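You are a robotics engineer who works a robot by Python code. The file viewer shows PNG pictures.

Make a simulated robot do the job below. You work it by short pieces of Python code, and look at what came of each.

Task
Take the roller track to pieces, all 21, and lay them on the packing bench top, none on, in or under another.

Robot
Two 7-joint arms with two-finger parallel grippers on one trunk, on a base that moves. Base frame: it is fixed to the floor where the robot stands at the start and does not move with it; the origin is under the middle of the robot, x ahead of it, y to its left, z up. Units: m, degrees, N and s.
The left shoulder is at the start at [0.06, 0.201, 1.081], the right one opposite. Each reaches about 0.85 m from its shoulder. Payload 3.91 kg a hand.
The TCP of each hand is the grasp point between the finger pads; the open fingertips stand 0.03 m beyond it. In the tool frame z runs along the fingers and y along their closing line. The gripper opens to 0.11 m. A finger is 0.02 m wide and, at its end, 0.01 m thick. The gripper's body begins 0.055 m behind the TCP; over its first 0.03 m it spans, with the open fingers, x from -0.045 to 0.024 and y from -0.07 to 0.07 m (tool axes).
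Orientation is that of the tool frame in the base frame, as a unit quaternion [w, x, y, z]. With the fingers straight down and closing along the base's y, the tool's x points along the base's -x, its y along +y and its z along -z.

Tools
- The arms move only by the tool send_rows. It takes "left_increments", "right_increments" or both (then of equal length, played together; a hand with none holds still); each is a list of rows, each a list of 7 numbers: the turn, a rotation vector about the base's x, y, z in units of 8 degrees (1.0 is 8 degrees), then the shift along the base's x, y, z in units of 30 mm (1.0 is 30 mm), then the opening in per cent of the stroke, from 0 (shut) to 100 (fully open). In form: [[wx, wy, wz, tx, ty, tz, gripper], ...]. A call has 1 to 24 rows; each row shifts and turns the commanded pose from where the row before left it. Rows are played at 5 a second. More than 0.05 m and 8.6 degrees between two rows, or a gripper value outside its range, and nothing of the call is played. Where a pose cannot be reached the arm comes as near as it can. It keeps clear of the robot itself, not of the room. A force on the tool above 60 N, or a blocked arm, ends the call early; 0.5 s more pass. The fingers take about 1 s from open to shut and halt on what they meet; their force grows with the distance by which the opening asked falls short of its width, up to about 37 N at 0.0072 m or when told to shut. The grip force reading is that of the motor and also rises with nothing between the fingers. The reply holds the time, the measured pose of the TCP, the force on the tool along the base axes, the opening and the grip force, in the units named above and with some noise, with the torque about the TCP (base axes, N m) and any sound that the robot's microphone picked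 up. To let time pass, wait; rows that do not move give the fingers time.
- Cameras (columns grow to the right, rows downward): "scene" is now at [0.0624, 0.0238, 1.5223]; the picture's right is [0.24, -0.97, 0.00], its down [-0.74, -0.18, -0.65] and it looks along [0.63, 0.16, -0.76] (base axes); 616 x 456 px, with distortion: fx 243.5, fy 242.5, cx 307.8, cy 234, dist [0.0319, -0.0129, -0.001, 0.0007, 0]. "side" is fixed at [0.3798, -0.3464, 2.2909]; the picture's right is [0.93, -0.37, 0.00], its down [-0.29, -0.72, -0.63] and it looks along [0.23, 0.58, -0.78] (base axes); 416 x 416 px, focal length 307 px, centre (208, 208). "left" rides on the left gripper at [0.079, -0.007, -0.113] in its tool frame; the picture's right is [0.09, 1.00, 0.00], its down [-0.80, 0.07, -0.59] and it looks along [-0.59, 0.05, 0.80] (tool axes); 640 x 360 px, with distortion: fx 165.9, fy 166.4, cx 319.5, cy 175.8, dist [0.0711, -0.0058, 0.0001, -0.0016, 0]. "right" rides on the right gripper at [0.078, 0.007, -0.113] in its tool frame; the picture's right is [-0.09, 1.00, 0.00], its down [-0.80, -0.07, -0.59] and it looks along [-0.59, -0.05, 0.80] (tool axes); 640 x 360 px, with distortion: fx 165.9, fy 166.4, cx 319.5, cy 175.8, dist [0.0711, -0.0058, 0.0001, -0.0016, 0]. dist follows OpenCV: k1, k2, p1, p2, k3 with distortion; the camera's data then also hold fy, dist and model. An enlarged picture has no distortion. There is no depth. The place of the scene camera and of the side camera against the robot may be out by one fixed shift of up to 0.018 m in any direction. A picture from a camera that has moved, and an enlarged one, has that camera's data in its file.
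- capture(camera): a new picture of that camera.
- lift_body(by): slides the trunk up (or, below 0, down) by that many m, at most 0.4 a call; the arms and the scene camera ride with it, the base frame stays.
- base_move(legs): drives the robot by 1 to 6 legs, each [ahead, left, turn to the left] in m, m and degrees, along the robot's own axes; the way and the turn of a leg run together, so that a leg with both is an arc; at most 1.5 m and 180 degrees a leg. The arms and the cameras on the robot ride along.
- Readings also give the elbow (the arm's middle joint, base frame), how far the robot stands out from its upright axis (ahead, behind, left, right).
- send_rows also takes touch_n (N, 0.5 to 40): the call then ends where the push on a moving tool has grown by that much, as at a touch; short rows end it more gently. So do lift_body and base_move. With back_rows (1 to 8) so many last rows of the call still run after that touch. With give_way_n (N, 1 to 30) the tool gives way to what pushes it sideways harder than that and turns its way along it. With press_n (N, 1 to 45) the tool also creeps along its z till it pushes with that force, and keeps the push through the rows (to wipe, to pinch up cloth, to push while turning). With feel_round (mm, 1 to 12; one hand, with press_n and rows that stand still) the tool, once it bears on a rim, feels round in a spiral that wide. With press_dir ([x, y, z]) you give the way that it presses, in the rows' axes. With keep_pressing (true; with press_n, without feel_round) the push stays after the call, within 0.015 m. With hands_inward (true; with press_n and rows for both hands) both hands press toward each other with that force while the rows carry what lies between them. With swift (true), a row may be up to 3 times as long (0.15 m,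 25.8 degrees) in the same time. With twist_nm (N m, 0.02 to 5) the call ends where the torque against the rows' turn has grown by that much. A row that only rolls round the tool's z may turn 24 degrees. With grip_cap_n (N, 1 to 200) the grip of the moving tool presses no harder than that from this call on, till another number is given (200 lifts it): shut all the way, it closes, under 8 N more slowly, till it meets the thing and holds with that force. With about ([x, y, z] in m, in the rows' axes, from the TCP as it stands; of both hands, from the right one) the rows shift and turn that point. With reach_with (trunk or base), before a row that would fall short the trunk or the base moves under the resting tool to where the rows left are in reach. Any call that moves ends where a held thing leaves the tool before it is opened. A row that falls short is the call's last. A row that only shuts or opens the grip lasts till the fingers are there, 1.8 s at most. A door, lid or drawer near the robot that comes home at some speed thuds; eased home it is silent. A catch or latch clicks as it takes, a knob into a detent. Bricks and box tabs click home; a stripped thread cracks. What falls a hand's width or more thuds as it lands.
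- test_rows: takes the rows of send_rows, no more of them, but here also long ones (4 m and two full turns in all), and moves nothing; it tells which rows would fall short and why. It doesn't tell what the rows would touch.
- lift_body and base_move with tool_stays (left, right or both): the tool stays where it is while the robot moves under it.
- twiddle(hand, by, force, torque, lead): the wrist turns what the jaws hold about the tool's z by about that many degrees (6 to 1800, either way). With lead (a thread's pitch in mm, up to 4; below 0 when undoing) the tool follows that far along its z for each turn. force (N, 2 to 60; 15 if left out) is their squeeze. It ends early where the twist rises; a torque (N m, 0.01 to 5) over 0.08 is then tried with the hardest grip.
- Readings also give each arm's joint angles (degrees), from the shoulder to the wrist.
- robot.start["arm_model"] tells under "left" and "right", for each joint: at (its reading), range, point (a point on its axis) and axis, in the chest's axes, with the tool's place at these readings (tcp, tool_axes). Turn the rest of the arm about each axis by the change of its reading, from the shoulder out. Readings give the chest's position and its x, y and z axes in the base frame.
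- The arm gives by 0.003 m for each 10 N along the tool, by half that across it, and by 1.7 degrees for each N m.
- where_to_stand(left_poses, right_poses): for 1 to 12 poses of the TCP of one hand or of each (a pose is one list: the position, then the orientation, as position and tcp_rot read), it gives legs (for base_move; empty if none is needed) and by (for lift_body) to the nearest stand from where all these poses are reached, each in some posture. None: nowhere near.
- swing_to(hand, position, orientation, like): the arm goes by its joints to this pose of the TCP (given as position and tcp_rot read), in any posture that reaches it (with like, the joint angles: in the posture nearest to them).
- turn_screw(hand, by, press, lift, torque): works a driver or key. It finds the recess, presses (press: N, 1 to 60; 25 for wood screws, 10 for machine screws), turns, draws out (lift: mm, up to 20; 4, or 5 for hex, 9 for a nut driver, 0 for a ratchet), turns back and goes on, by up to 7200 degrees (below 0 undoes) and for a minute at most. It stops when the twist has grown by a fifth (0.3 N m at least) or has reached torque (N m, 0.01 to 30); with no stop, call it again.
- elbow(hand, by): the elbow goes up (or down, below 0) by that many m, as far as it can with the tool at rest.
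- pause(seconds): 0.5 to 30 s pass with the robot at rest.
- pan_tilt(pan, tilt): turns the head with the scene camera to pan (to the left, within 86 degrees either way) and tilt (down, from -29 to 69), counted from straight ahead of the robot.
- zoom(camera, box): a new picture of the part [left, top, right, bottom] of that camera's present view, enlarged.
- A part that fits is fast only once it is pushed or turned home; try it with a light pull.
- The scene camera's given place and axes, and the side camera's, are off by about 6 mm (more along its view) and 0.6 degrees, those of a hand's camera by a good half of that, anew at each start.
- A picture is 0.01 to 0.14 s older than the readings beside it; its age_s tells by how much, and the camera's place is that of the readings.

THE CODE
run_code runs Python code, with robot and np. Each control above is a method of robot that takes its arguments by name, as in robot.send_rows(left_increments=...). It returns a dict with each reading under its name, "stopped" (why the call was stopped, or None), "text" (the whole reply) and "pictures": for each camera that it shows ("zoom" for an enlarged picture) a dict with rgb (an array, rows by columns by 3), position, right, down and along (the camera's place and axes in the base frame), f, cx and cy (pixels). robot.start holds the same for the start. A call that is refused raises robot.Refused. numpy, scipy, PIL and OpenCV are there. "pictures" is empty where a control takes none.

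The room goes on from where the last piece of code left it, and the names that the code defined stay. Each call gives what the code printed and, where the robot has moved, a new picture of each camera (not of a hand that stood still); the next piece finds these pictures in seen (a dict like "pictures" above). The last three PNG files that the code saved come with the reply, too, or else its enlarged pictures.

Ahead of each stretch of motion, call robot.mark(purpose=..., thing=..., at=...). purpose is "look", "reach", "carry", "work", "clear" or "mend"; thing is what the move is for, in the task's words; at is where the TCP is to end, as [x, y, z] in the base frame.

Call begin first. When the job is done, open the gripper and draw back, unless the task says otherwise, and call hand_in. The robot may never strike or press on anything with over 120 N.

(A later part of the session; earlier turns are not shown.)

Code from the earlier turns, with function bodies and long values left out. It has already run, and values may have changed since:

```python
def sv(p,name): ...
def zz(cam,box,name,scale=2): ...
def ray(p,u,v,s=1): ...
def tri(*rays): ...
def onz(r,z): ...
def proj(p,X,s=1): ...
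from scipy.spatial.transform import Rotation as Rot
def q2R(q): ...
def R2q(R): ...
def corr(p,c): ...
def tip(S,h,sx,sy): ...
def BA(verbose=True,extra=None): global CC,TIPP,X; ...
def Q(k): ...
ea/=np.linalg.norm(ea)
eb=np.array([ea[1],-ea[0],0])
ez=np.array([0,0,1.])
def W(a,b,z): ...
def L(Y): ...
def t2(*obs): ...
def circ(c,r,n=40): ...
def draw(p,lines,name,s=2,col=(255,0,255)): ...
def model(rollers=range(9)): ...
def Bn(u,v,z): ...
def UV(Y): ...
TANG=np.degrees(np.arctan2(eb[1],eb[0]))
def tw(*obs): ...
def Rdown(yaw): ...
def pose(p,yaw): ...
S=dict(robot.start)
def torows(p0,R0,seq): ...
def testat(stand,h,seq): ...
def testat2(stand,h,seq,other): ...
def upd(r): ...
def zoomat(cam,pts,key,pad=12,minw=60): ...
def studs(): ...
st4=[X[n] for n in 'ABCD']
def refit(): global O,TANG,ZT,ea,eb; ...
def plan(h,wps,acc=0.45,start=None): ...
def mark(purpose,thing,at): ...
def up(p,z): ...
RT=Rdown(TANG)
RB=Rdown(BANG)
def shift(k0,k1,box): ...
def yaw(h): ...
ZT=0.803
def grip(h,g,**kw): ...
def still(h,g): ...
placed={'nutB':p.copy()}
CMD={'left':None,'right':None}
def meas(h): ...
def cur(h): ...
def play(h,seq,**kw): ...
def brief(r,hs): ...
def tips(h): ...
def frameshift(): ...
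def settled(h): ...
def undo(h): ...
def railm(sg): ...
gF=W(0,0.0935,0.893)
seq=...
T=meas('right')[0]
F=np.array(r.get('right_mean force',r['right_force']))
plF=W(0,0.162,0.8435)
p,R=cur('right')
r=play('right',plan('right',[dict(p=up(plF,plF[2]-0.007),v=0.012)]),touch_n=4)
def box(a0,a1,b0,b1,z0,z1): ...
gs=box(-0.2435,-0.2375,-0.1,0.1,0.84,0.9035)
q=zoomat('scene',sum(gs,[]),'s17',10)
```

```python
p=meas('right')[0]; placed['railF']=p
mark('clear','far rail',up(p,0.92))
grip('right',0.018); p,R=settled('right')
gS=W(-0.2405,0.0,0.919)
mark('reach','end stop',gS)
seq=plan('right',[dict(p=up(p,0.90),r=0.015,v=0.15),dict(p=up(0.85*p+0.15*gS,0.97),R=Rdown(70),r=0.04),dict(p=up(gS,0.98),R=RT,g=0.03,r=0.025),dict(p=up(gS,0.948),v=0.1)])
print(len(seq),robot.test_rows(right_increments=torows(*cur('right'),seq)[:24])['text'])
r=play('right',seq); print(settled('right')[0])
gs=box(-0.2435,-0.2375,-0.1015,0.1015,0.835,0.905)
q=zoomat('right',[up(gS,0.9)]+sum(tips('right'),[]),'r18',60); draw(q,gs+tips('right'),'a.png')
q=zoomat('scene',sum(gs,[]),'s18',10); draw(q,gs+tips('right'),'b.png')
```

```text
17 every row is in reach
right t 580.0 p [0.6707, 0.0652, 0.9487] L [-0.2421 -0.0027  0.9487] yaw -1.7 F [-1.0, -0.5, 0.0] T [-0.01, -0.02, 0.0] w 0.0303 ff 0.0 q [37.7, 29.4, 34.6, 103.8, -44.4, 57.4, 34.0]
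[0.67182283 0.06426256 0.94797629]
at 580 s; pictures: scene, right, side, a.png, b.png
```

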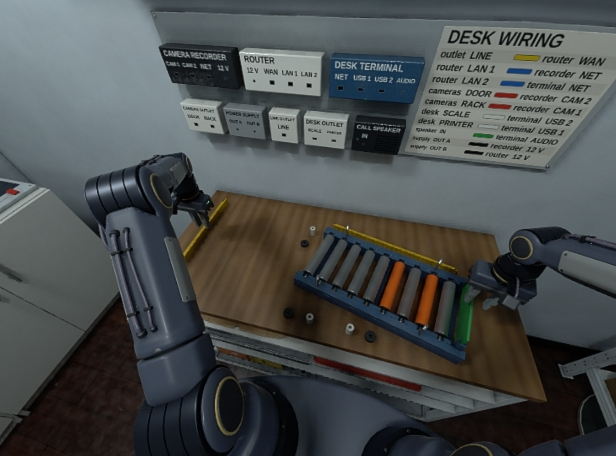

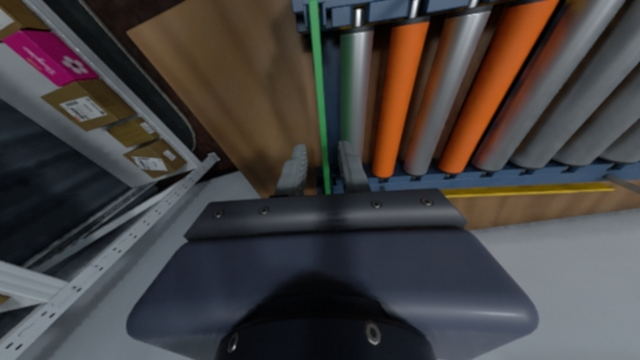

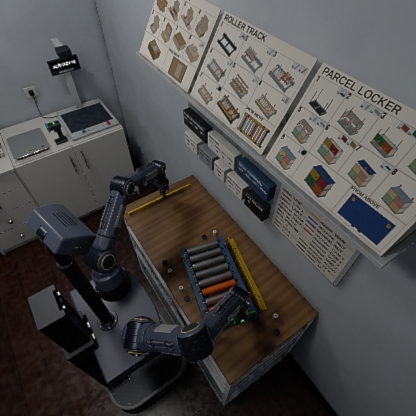

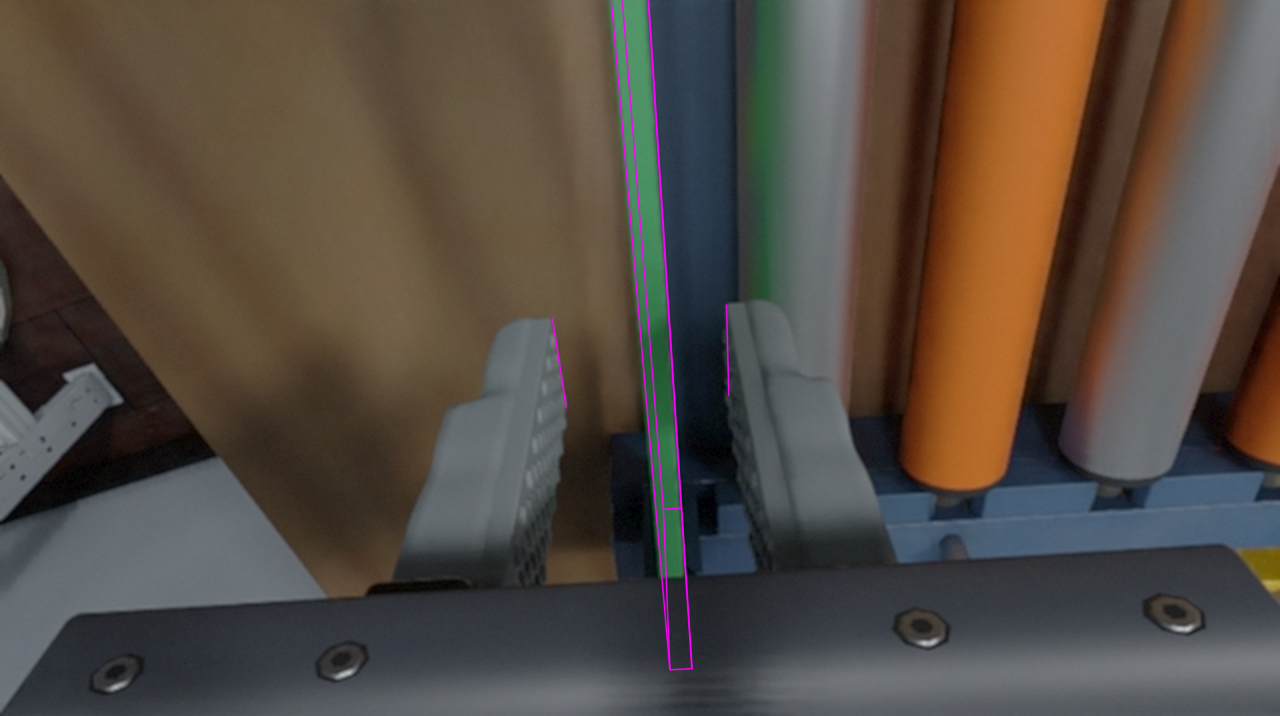

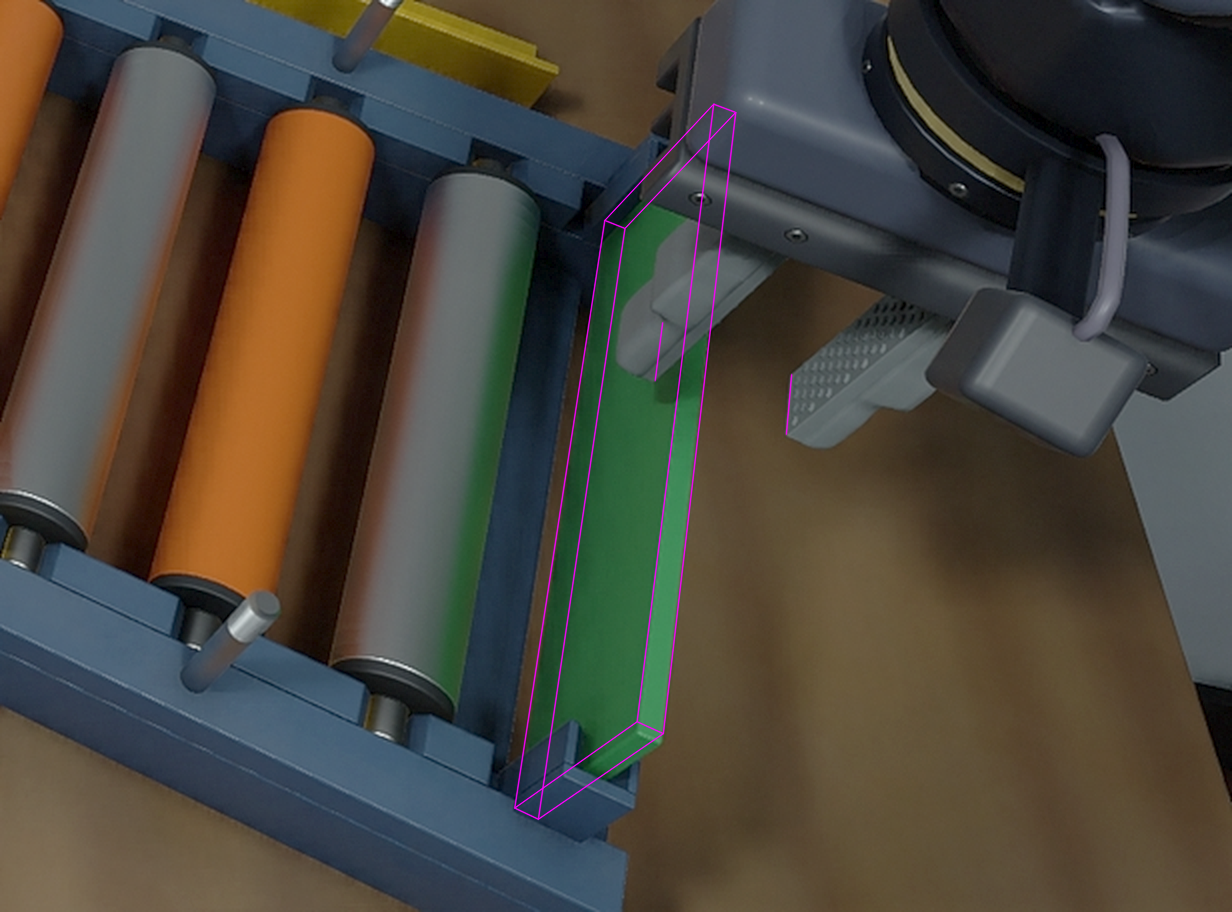

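```python
T=meas('right')[0]
gS=W(-0.2407,0,0.918)
r=play('right',plan('right',[dict(p=gS-(T-CMD['right'][0])*0.7,v=0.07)]))
r=grip('right',0.0); brief(r,['right'])
F=np.array(r.get('right_mean force',r['right_force']))
assert np.linalg.norm(F)<8 and 0.003<r['right_width']<0.009
p,R=cur('right')
TH=50; RS=Rot.from_rotvec(np.radians(TH)*eb).as_matrix()@RT; DB=0.083
def tiltR(t): return Rot.from_rotvec(np.radians(t)*eb).as_matrix()@RT
edge=W(-0.284,0.01,ZT+0.003*np.sin(np.radians(TH)))
mark('carry','end stop',edge-DB*RS[:,2])
r=play('right',plan('right',[dict(p=up(p,p[2]+0.06),v=0.06)]))
p,R=cur('right'); e0=p+DB*R[:,2]
seqE=plan('right',[dict(p=up(edge,e0[2]),R=tiltR(18),r=0.015,v=0.12),dict(p=up(edge,edge[2]+0.025),R=RS,v=0.15,r=0.008),dict(p=up(edge,edge[2]+0.008),v=0.06)],start=(e0,R))
seqS=[(e-DB*Rr[:,2],Rr,g) for e,Rr,g in seqE]
rows=torows(p,R,seqS); print(len(rows),np.linalg.norm(np.array(rows)[:,3:6],axis=1).max()*0.03,robot.test_rows(right_increments=rows)['text'])
gs=box(-0.2435,-0.2375,-0.1015,0.1015,0.835+0.06,0.904+0.06)
q=zoomat('scene',sum(gs,[]),'s18',20); draw(q,gs+tips('right'),'a.png')
q=zoomat('side',sum(gs,[]),'d18',15); draw(q,gs+tips('right'),'b.png')
```

```text
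right t 581.0 p [0.6728, 0.0672, 0.9187] L [-2.401e-01 -6.000e-04  9.187e-01] yaw -1.7 F [0.2, 0.0, 0.4] T [0.0, -0.03, -0.01] w 0.0303 ff 0.1 q [36.7, 33.0, 32.0, 104.4, -47.6, 53.8, 36.3]
right t 582.0 p [0.6735, 0.0672, 0.9174] L [-0.24    0.      0.9174] yaw -1.7 F [0.4, -0.5, -0.1] T [-0.01, 0.01, 0.01] w 0.0052 ff 37.1 q [36.6, 33.1, 32.0, 104.3, -47.7, 53.8, 36.4]
  >> None ['left_mean force: [-0.07, -0.08, 0.18]', 'right_mean force: [-0.04, -0.14, 0.16]']
right t 583.6 p [0.6736, 0.0676, 0.9781] L [-2.396e-01  1.000e-04  9.781e-01] yaw -1.7 F [0.6, 0.0, -0.7] T [0.01, -0.02, 0.02] w 0.0052 ff 37.0 q [36.4, 26.3, 35.1, 101.7, -40.6, 61.4, 31.6]
13 0.01661261442509877 every row is in reach
at 584 s; pictures: scene, right, side, a.png, b.png
```

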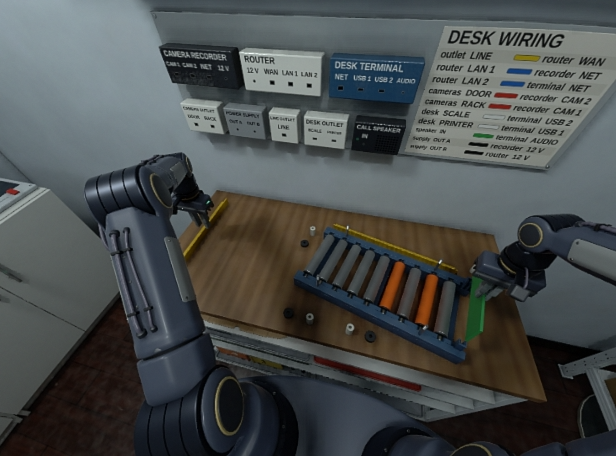

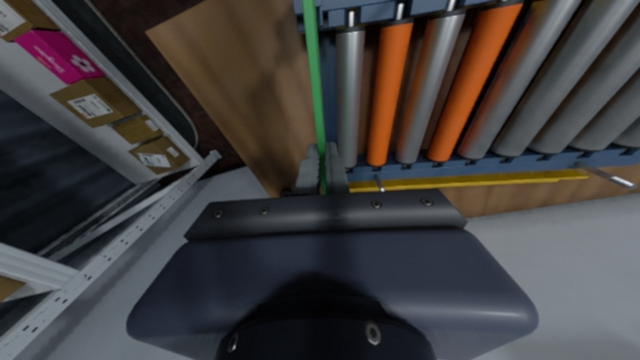

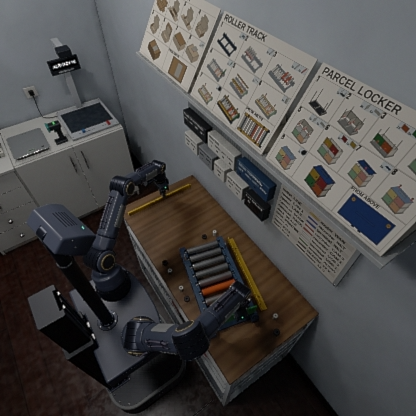

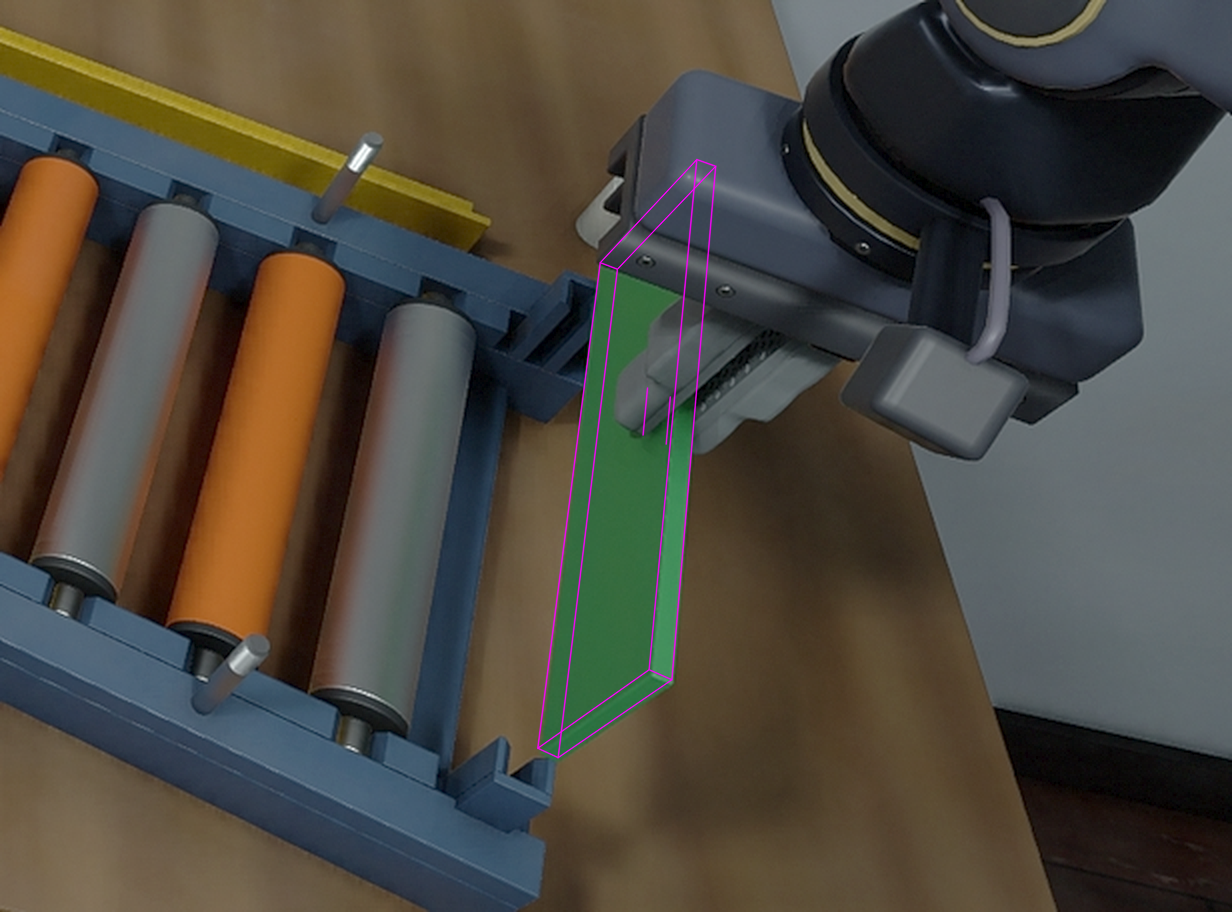

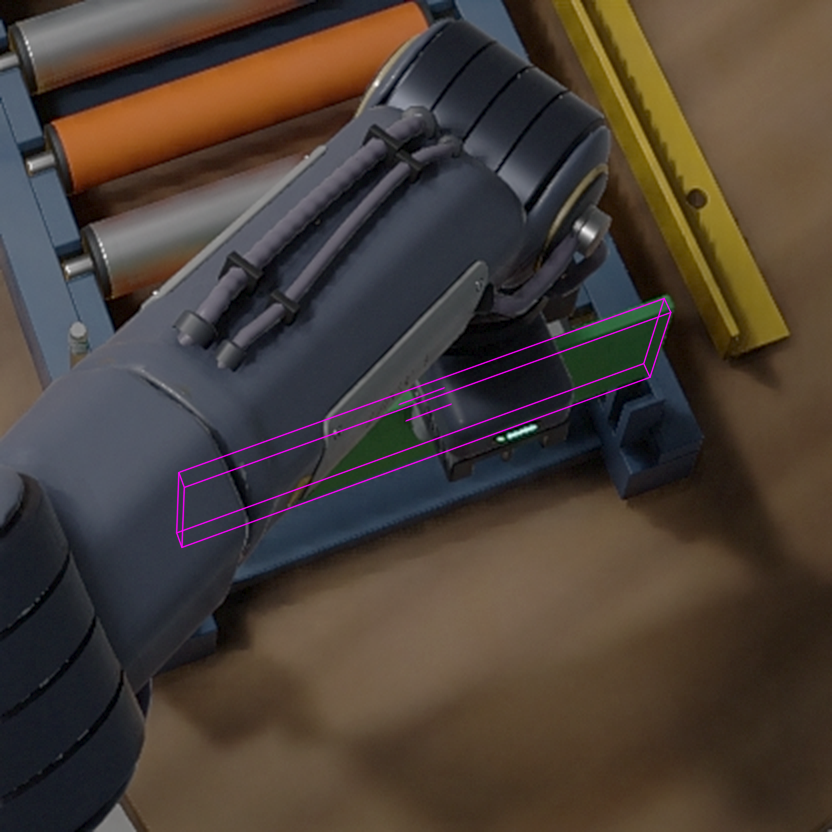

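```python
r=play('right',seqS)
p,R=cur('right')
r=play('right',plan('right',[dict(p=p-[0,0,0.014],v=0.012)]),touch_n=2)
p,R=settled('right'); print('edge',L(p+DB*R[:,2]), S['right_elbow'])
q=zoomat('scene',[W(-0.36,0.12,0.8),W(-0.26,-0.12,0.8)],'s19',20); draw(q,tips('right'),'a.png')
q=zoomat('side',[W(-0.36,0.12,0.8),W(-0.26,-0.12,0.8)],'d19',20); draw(q,tips('right'),'b.png')
q=zoomat('right',sum(tips('right'),[]),'r19',70); draw(q,[],'c.png')
```

```text
right t 586.8 p [0.68, -0.0425, 0.8672] L [-0.3494  0.0106  0.8672] yaw -1.9 F [-0.1, -1.3, -1.3] T [-0.05, -0.01, 0.01] w 0.0052 ff 36.5 q [75.7, 55.3, 47.0, 80.4, -8.9, 66.6, -24.1]
right t 588.7 p [0.6791, -0.0427, 0.8544] L [-0.3496  0.0097  0.8544] yaw -1.9 F [0.0, -0.3, 0.3] T [-0.01, -0.04, -0.03] w 0.0052 ff 37.1 q [75.6, 56.5, 46.4, 80.0, -9.2, 65.9, -24.9]
  >> stopped in row 6 (right hand): the force on the tool changed by as much as was asked; the commanded pose now lies on the row's line, as far along as the tool got []
edge [-0.2847  0.0104  0.8016] [0.4108, -0.209, 1.1581]
at 589 s; pictures: scene, right, side, a.png, b.png, c.png
```

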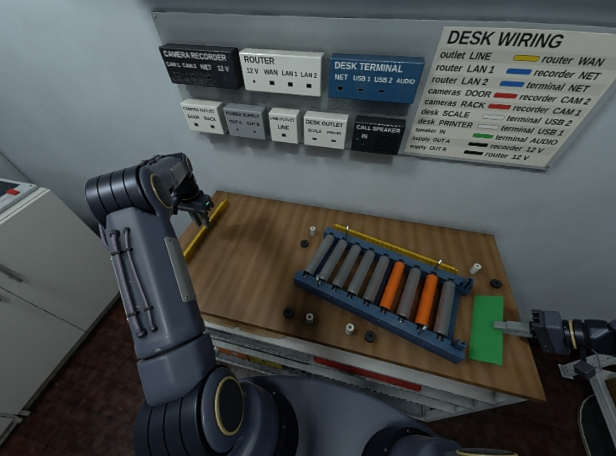

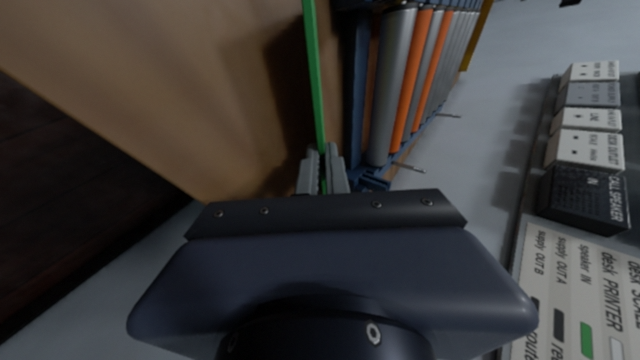

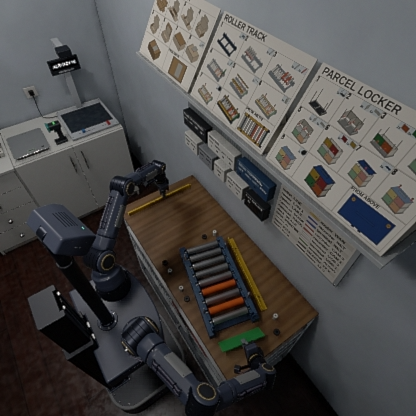

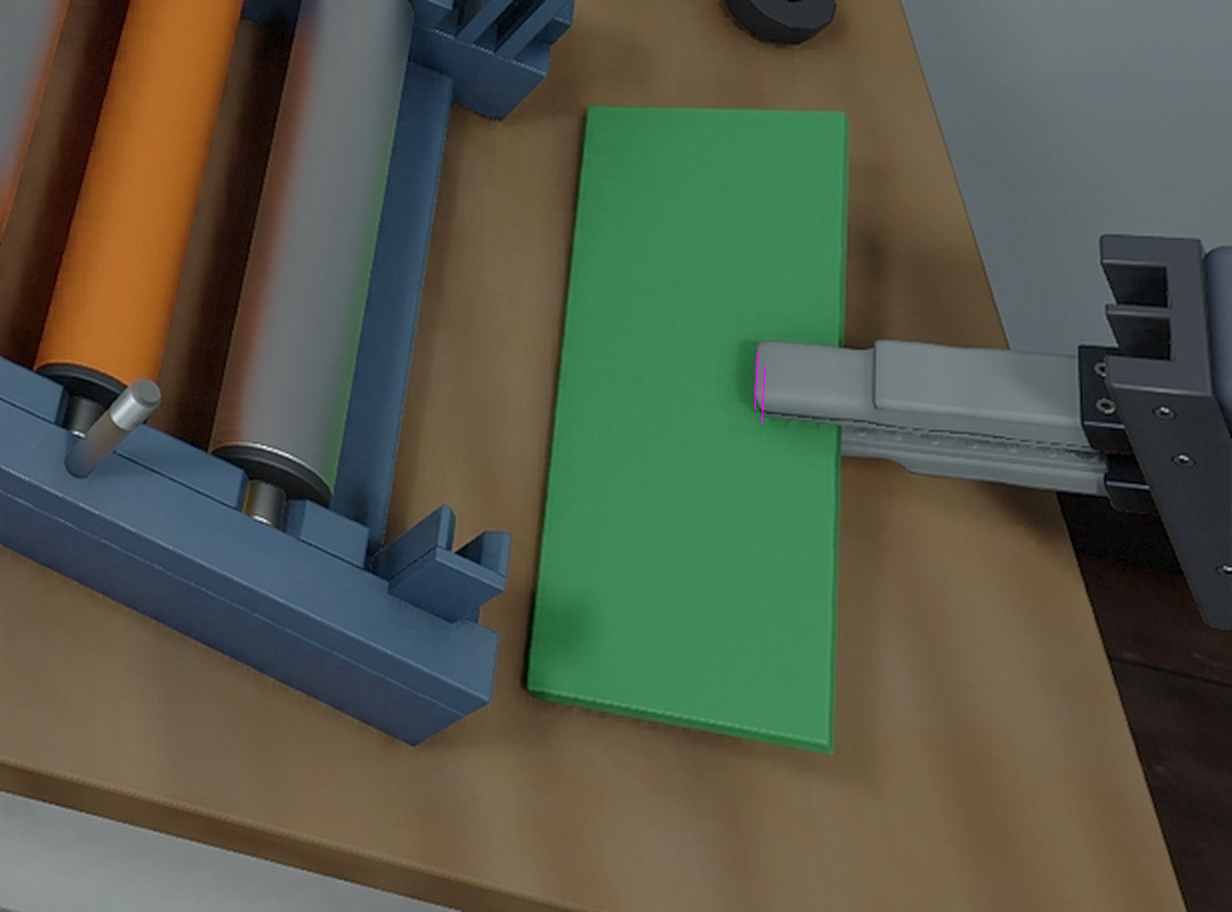

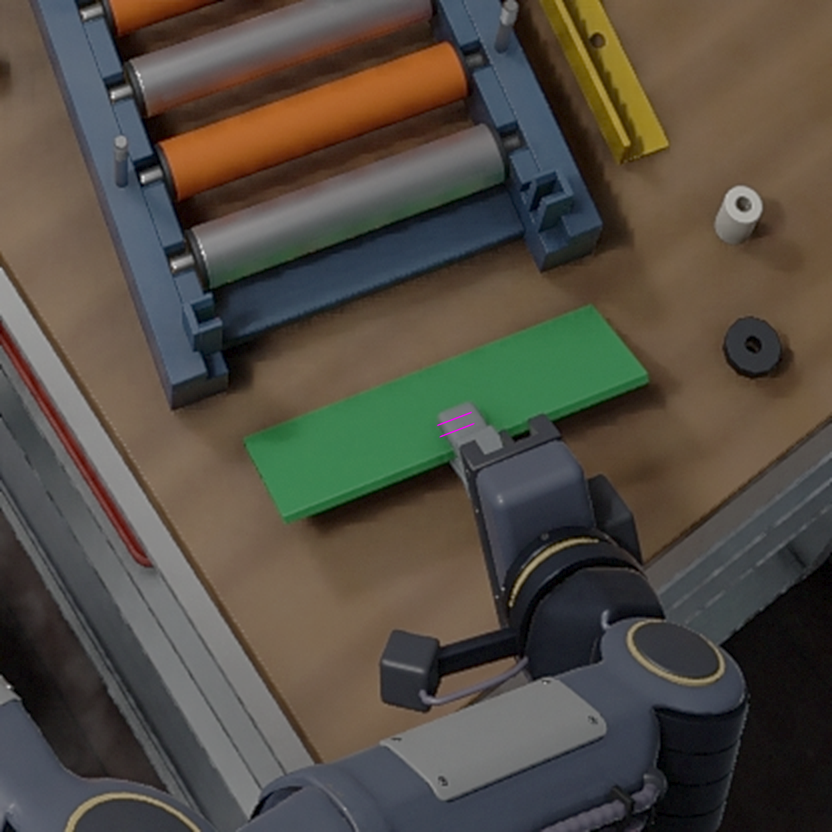

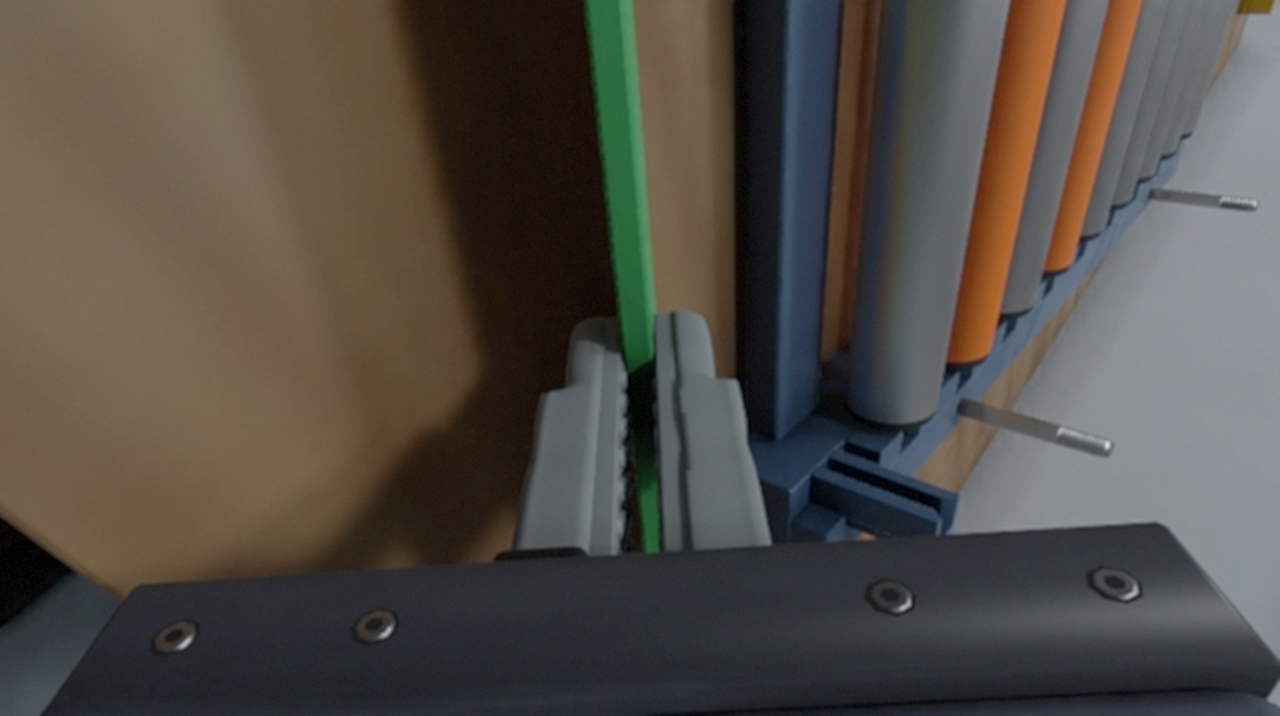

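```python
p,R=cur('right'); placed['stop']=W(-0.32,0.01,ZT)
pe=p-0.075*ea+0.075*ez
mark('clear','end stop',pe)
grip('right',0.026)
r=play('right',plan('right',[dict(p=p-0.012*ea-0.010*ez,v=0.03,r=0.004),dict(p=p-0.032*ea-0.010*ez,v=0.03,r=0.006),dict(p=pe,v=0.15)]))
q=zoomat('scene',[W(-0.36,0.12,0.8),W(-0.26,-0.12,0.8)],'s19',20); draw(q,[],'a.png')
def rolm(i,z=0.841,rr=0.015,Lh=0.088):
    a=0.2-0.05*i; t=np.linspace(0,2*np.pi,40)
    return [[W(a+rr*np.cos(x),b,z+rr*np.sin(x)) for x in t] for b in (-Lh,Lh)]+[[W(a+0.004*np.cos(x),-0.103,z+0.004*np.sin(x)) for x in t]]
RM=sum([rolm(i) for i in range(9)],[])
q=zoomat('scene',st4,'s20',25); draw(q,RM,'b.png')
q=zoomat('side',st4,'d20',18); draw(q,RM,'c.png',3)
```

```text
right t 592.2 p [0.676, -0.1152, 0.9313] L [-0.4222  0.0093  0.9313] yaw -1.9 F [-0.4, -0.1, 0.4] T [-0.02, -0.01, -0.01] w 0.0258 ff 0.0 q [78.1, 50.1, 47.6, 69.5, -5.6, 82.1, -26.4]
at 592 s; pictures: scene, right, side, a.png, b.png, c.png
```

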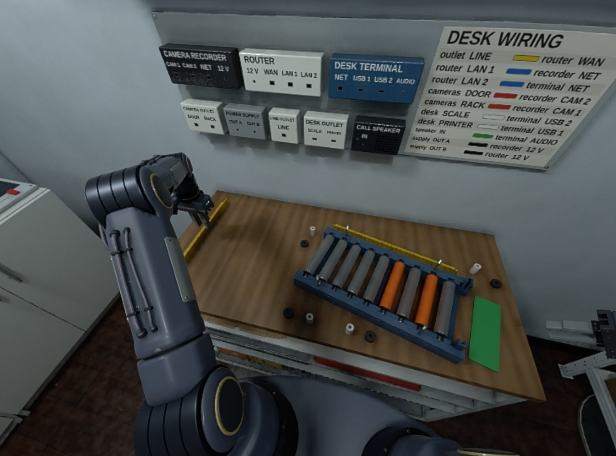

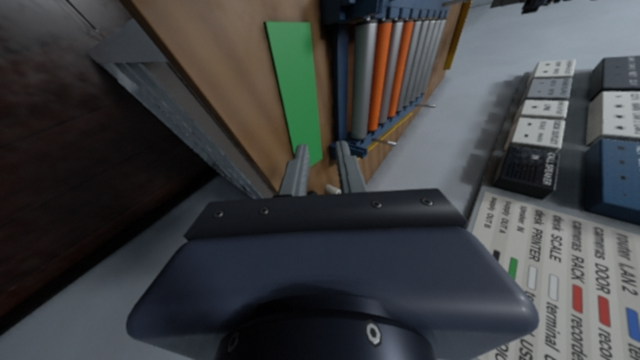

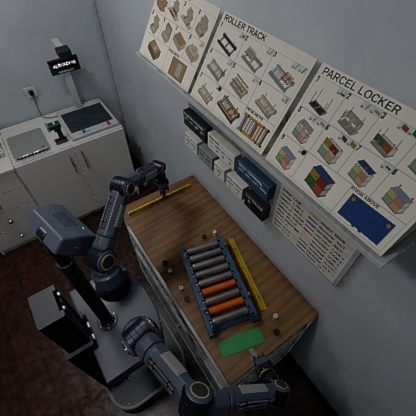

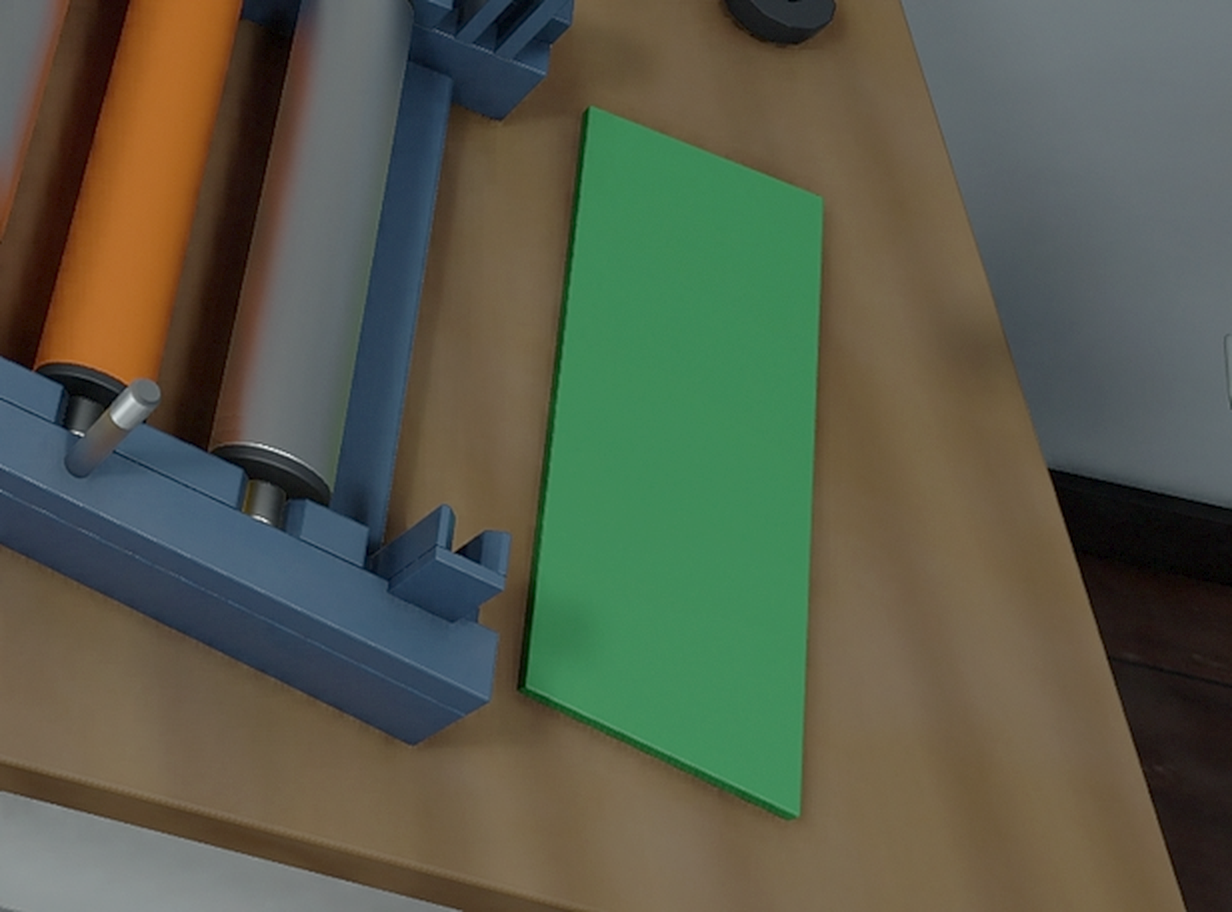

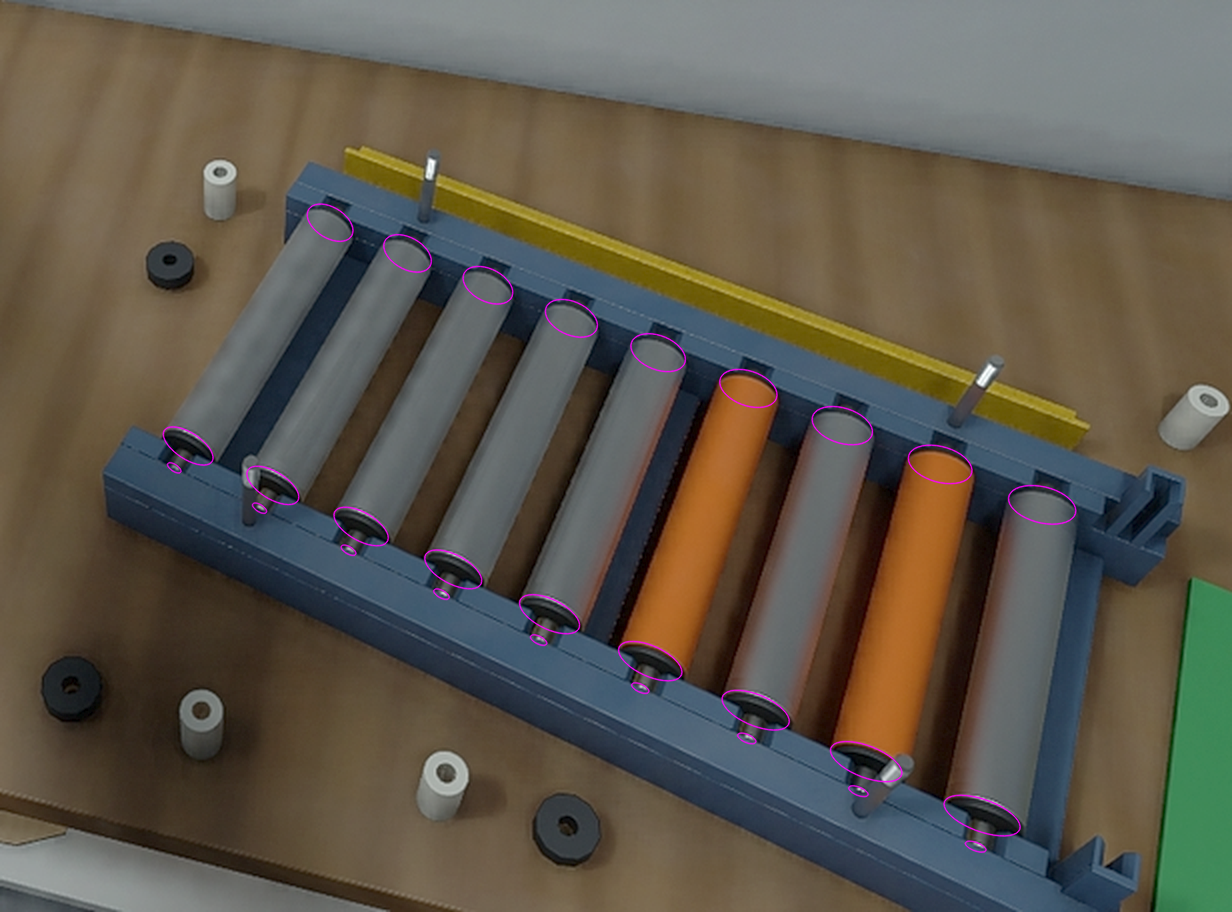

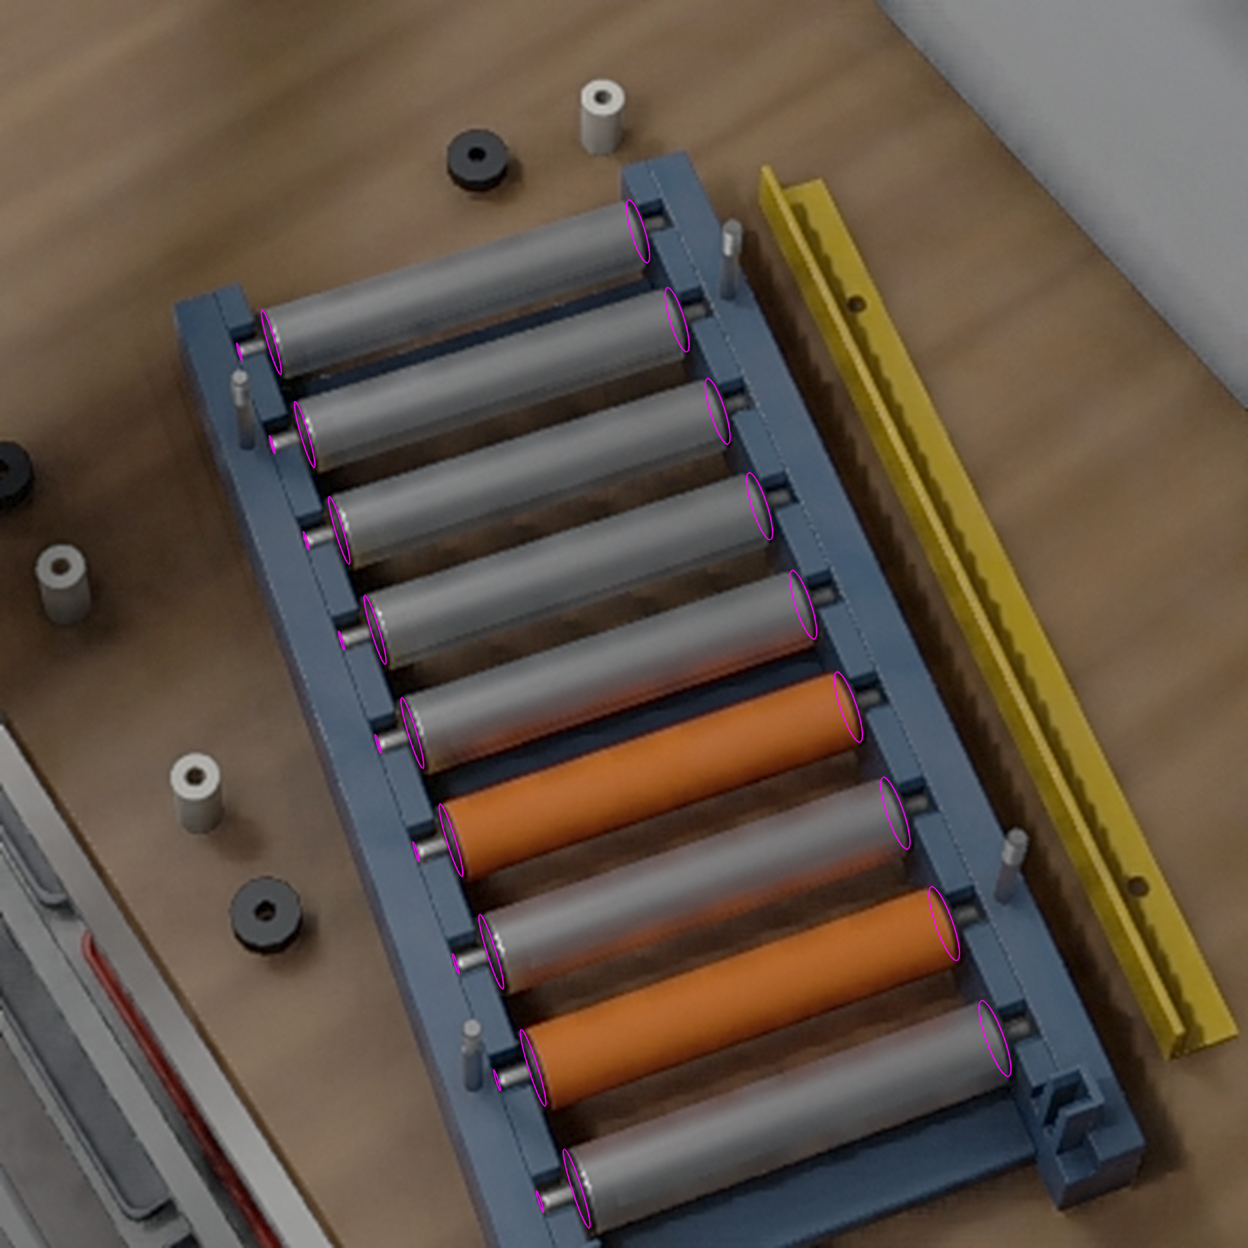

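```python
ZG=0.861; ZH=0.90; ZC=0.95
SLOTS=[(0.865,0.365),(0.81,0.365),(0.755,0.365),(1.02,0.13),(0.965,0.13),(0.91,0.13),(0.855,0.13),(0.80,0.13),(0.745,0.13)]
AOFF=[0.0]
def rpos(i,z): return W(0.2-0.05*i+AOFF[0],0,z)
def studclear(seq,held):
    m=9
    for (p0,R0,_),(p1,R1,_) in zip(seq[:-1],seq[1:]):
        for t in np.linspace(0,1,6):
            p=p0+t*(p1-p0); R=R0 if t<0.5 else R1
            pts=[(p+R@[x,y,0.03],0.003) for x in(-0.01,0.01) for y in (-0.03,0,0.03)]
            if held: pts+=[(p+R@[x,0,0.02],0.015 if abs(x)<0.089 else 0.004) for x in np.linspace(-0.103,0.103,29)]
            for Y,rr in pts:
                for n in 'ABCD':
                    m=min(m,np.linalg.norm(Y-up(X[n],min(Y[2],0.906)))-rr-0.004)
    return round(m,4)
def hover(i,lift=True):
    p,R=cur('left')
    mark('reach',f'roller {i+1}',rpos(i,ZG))
    zc=0.93 if i<=3 else ZC
    wps=([dict(p=up(p,zc),r=0.05)] if lift else [])+[dict(p=rpos(i,zc+0.005),R=RT,g=0.038,r=0.03),dict(p=rpos(i,ZH),v=0.12)]
    seq=plan('left',wps); c=studclear(seq,False); t=robot.test_rows(left_increments=torows(p,R,seq)[:24])['text']; print(len(seq),'stud clearance',c,t)
    assert c>0.008 and 'every row' in t
    play('left',seq); T,_=settled('left'); print('settled',L(T))
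    a=0.2-0.05*i; q=zoomat('left',sum(tips('left'),[])+[rpos(i,0.84)],'lr',35)
    cam=q['position']; ls=[]
    d=np.array([(cam-W(a,0,0.841))@ea,cam[2]-0.841]); th=np.arctan2(d[1],d[0]); al=np.arccos(0.015/np.linalg.norm(d))
    for s_ in (1,-1): ls.append([W(a+0.015*np.cos(th+s_*al),b,0.841+0.015*np.sin(th+s_*al)) for b in np.linspace(-0.088,0.088,20)])
    draw(q,ls+tips('left')+rolm(i),'a.png')
hover(0,False)
```

```text
13 stud clearance 0.0976 every row is in reach
left t 595.7 p [0.6911, 0.5063, 0.9013] L [0.1994 0.0013 0.9013] yaw -2.2 F [-0.5, -0.6, -0.5] T [0.01, -0.01, 0.01] w 0.0375 ff 0.0 q [-16.8, 53.4, -11.2, 78.7, -13.5, 52.5, 3.6]
settled [0.2002 0.0021 0.901 ]
at 596 s; pictures: scene, left, side, a.png
```

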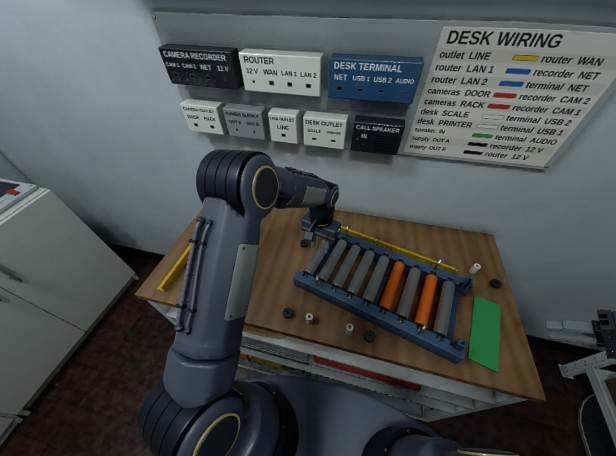

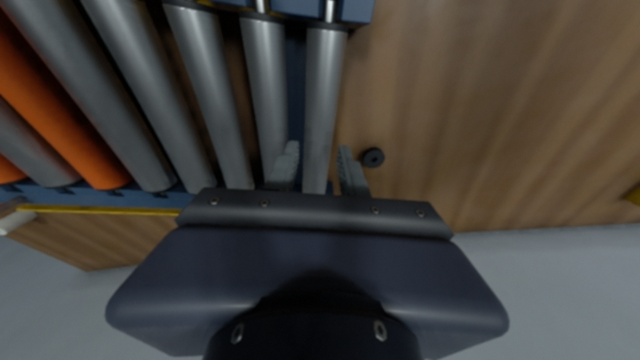

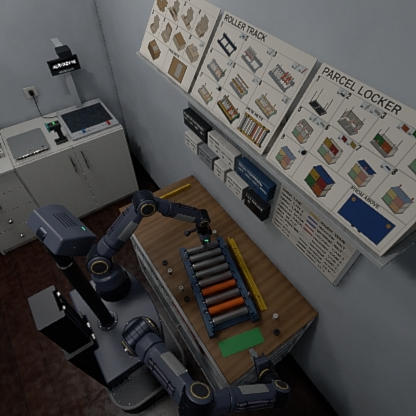

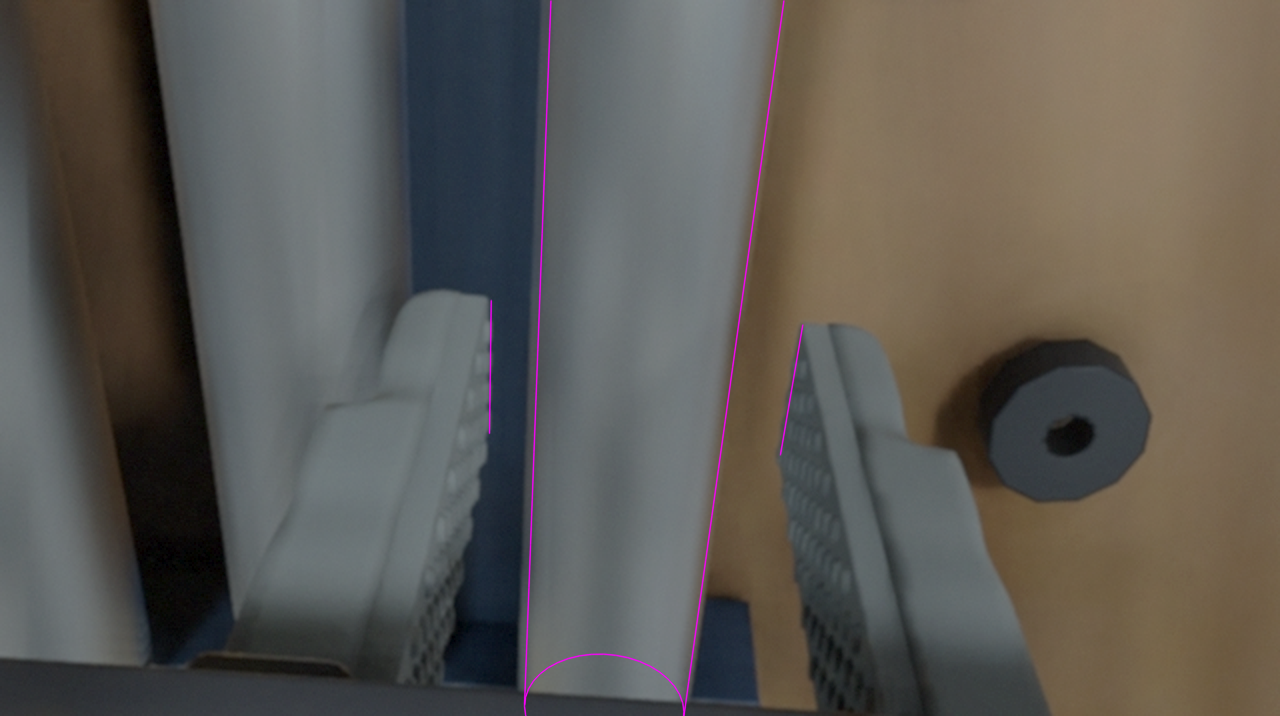

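```python
DROP=[0.025]
def roller(i,da=0.0):
    T=meas('left')[0]
    r=play('left',plan('left',[dict(p=rpos(i,ZG)+da*ea-(T-CMD['left'][0])*0.6,v=0.07)]))
    assert not r['stopped'] and np.linalg.norm(r['left_force'])<5
    r=grip('left',0.0); brief(r,['left'])
    assert 0.026<r['left_width']<0.034 and np.linalg.norm(r['left_force'])<10
    p,R=cur('left'); pl=Bn(*SLOTS[i],ZG-DROP[0]); zc=0.925 if i==0 else ZC
    mark('carry',f'roller {i+1}',pl)
    seq=plan('left',[dict(p=up(p,0.885),v=0.08,r=0.002),dict(p=up(p,zc+0.008),r=0.03),dict(p=up(pl,zc),R=RB,r=0.05),dict(p=up(pl,pl[2]+0.006),v=0.14)])
    c=studclear([(p,R,0)]+seq,True); t=robot.test_rows(left_increments=torows(p,R,seq)[:24])['text']; print(len(seq),'stud clearance',c,t)
    assert c>0.002 and 'every row' in t
    r=play('left',seq); assert not r['stopped']
    r=play('left',plan('left',[dict(p=up(pl,pl[2]-0.007),v=0.012)]),touch_n=2.5)
    assert r['stopped']
    placed[f'r{i}']=meas('left')[0]
    mark('clear',f'roller {i+1}',up(pl,0.90))
    r=grip('left',0.040); settled('left'); brief(r,['left'])
roller(0,-0.0005)
q=zoomat('left',sum(tips('left'),[]),'lr',45); draw(q,[],'a.png')
q=zoomat('side',[Bn(0.7,0,0.8),Bn(1.1,0.5,0.8),Bn(0.7,0.5,0.8),Bn(1.1,0,0.8)],'dd',5); draw(q,[],'b.png')
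```

```text
left t 597.0 p [0.6889, 0.5051, 0.86] L [ 0.1981 -0.0009  0.86  ] yaw -2.2 F [0.1, -0.3, 0.3] T [0.01, -0.02, 0.0] w 0.0375 ff 0.0 q [-15.4, 57.6, -11.4, 79.3, -13.7, 47.4, 4.0]
left t 597.9 p [0.6886, 0.5054, 0.8601] L [ 0.1984 -0.0012  0.8601] yaw -2.2 F [0.1, 1.8, -1.3] T [0.04, 0.0, 0.0] w 0.0311 ff 37.0 q [-15.5, 57.6, -11.5, 79.4, -13.8, 47.5, 4.0]
  >> None ['left_mean force: [0.09, 0.89, -0.06]', 'right_mean force: [0.07, -0.12, -0.24]']
13 stud clearance 0.0356 every row is in reach
left t 601.0 p [0.735, 0.7752, 0.8418] L [0.4698 0.0352 0.8418] yaw 11.9 F [-0.3, 0.4, -2.2] T [-0.03, -0.01, -0.01] w 0.0311 ff 37.0 q [12.5, 70.9, -11.9, 34.9, -8.5, 69.1, -13.7]
left t 602.6 p [0.7346, 0.7738, 0.8349] L [0.4684 0.0348 0.8349] yaw 11.8 F [0.3, 1.0, -2.3] T [0.02, 0.07, 0.01] w 0.0311 ff 36.5 q [12.6, 71.9, -11.8, 34.4, -8.5, 68.6, -13.7]
  >> stopped in row 6 (left hand): the force on the tool changed by as much as was asked; the commanded pose now lies on the row's line, as far along as the tool got []
left t 603.5 p [0.7345, 0.7741, 0.8354] L [0.4687 0.0347 0.8354] yaw 12.0 F [-0.3, 0.1, 0.9] T [-0.01, 0.0, -0.01] w 0.0402 ff 0.1 q [12.6, 71.9, -11.9, 34.3, -8.5, 68.8, -13.7]
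  >> None ['left_mean force: [-0.01, -0.01, -0.05]', 'right_mean force: [-0.06, -0.01, -0.22]']
at 603 s; pictures: scene, left, side, a.png, b.png
```

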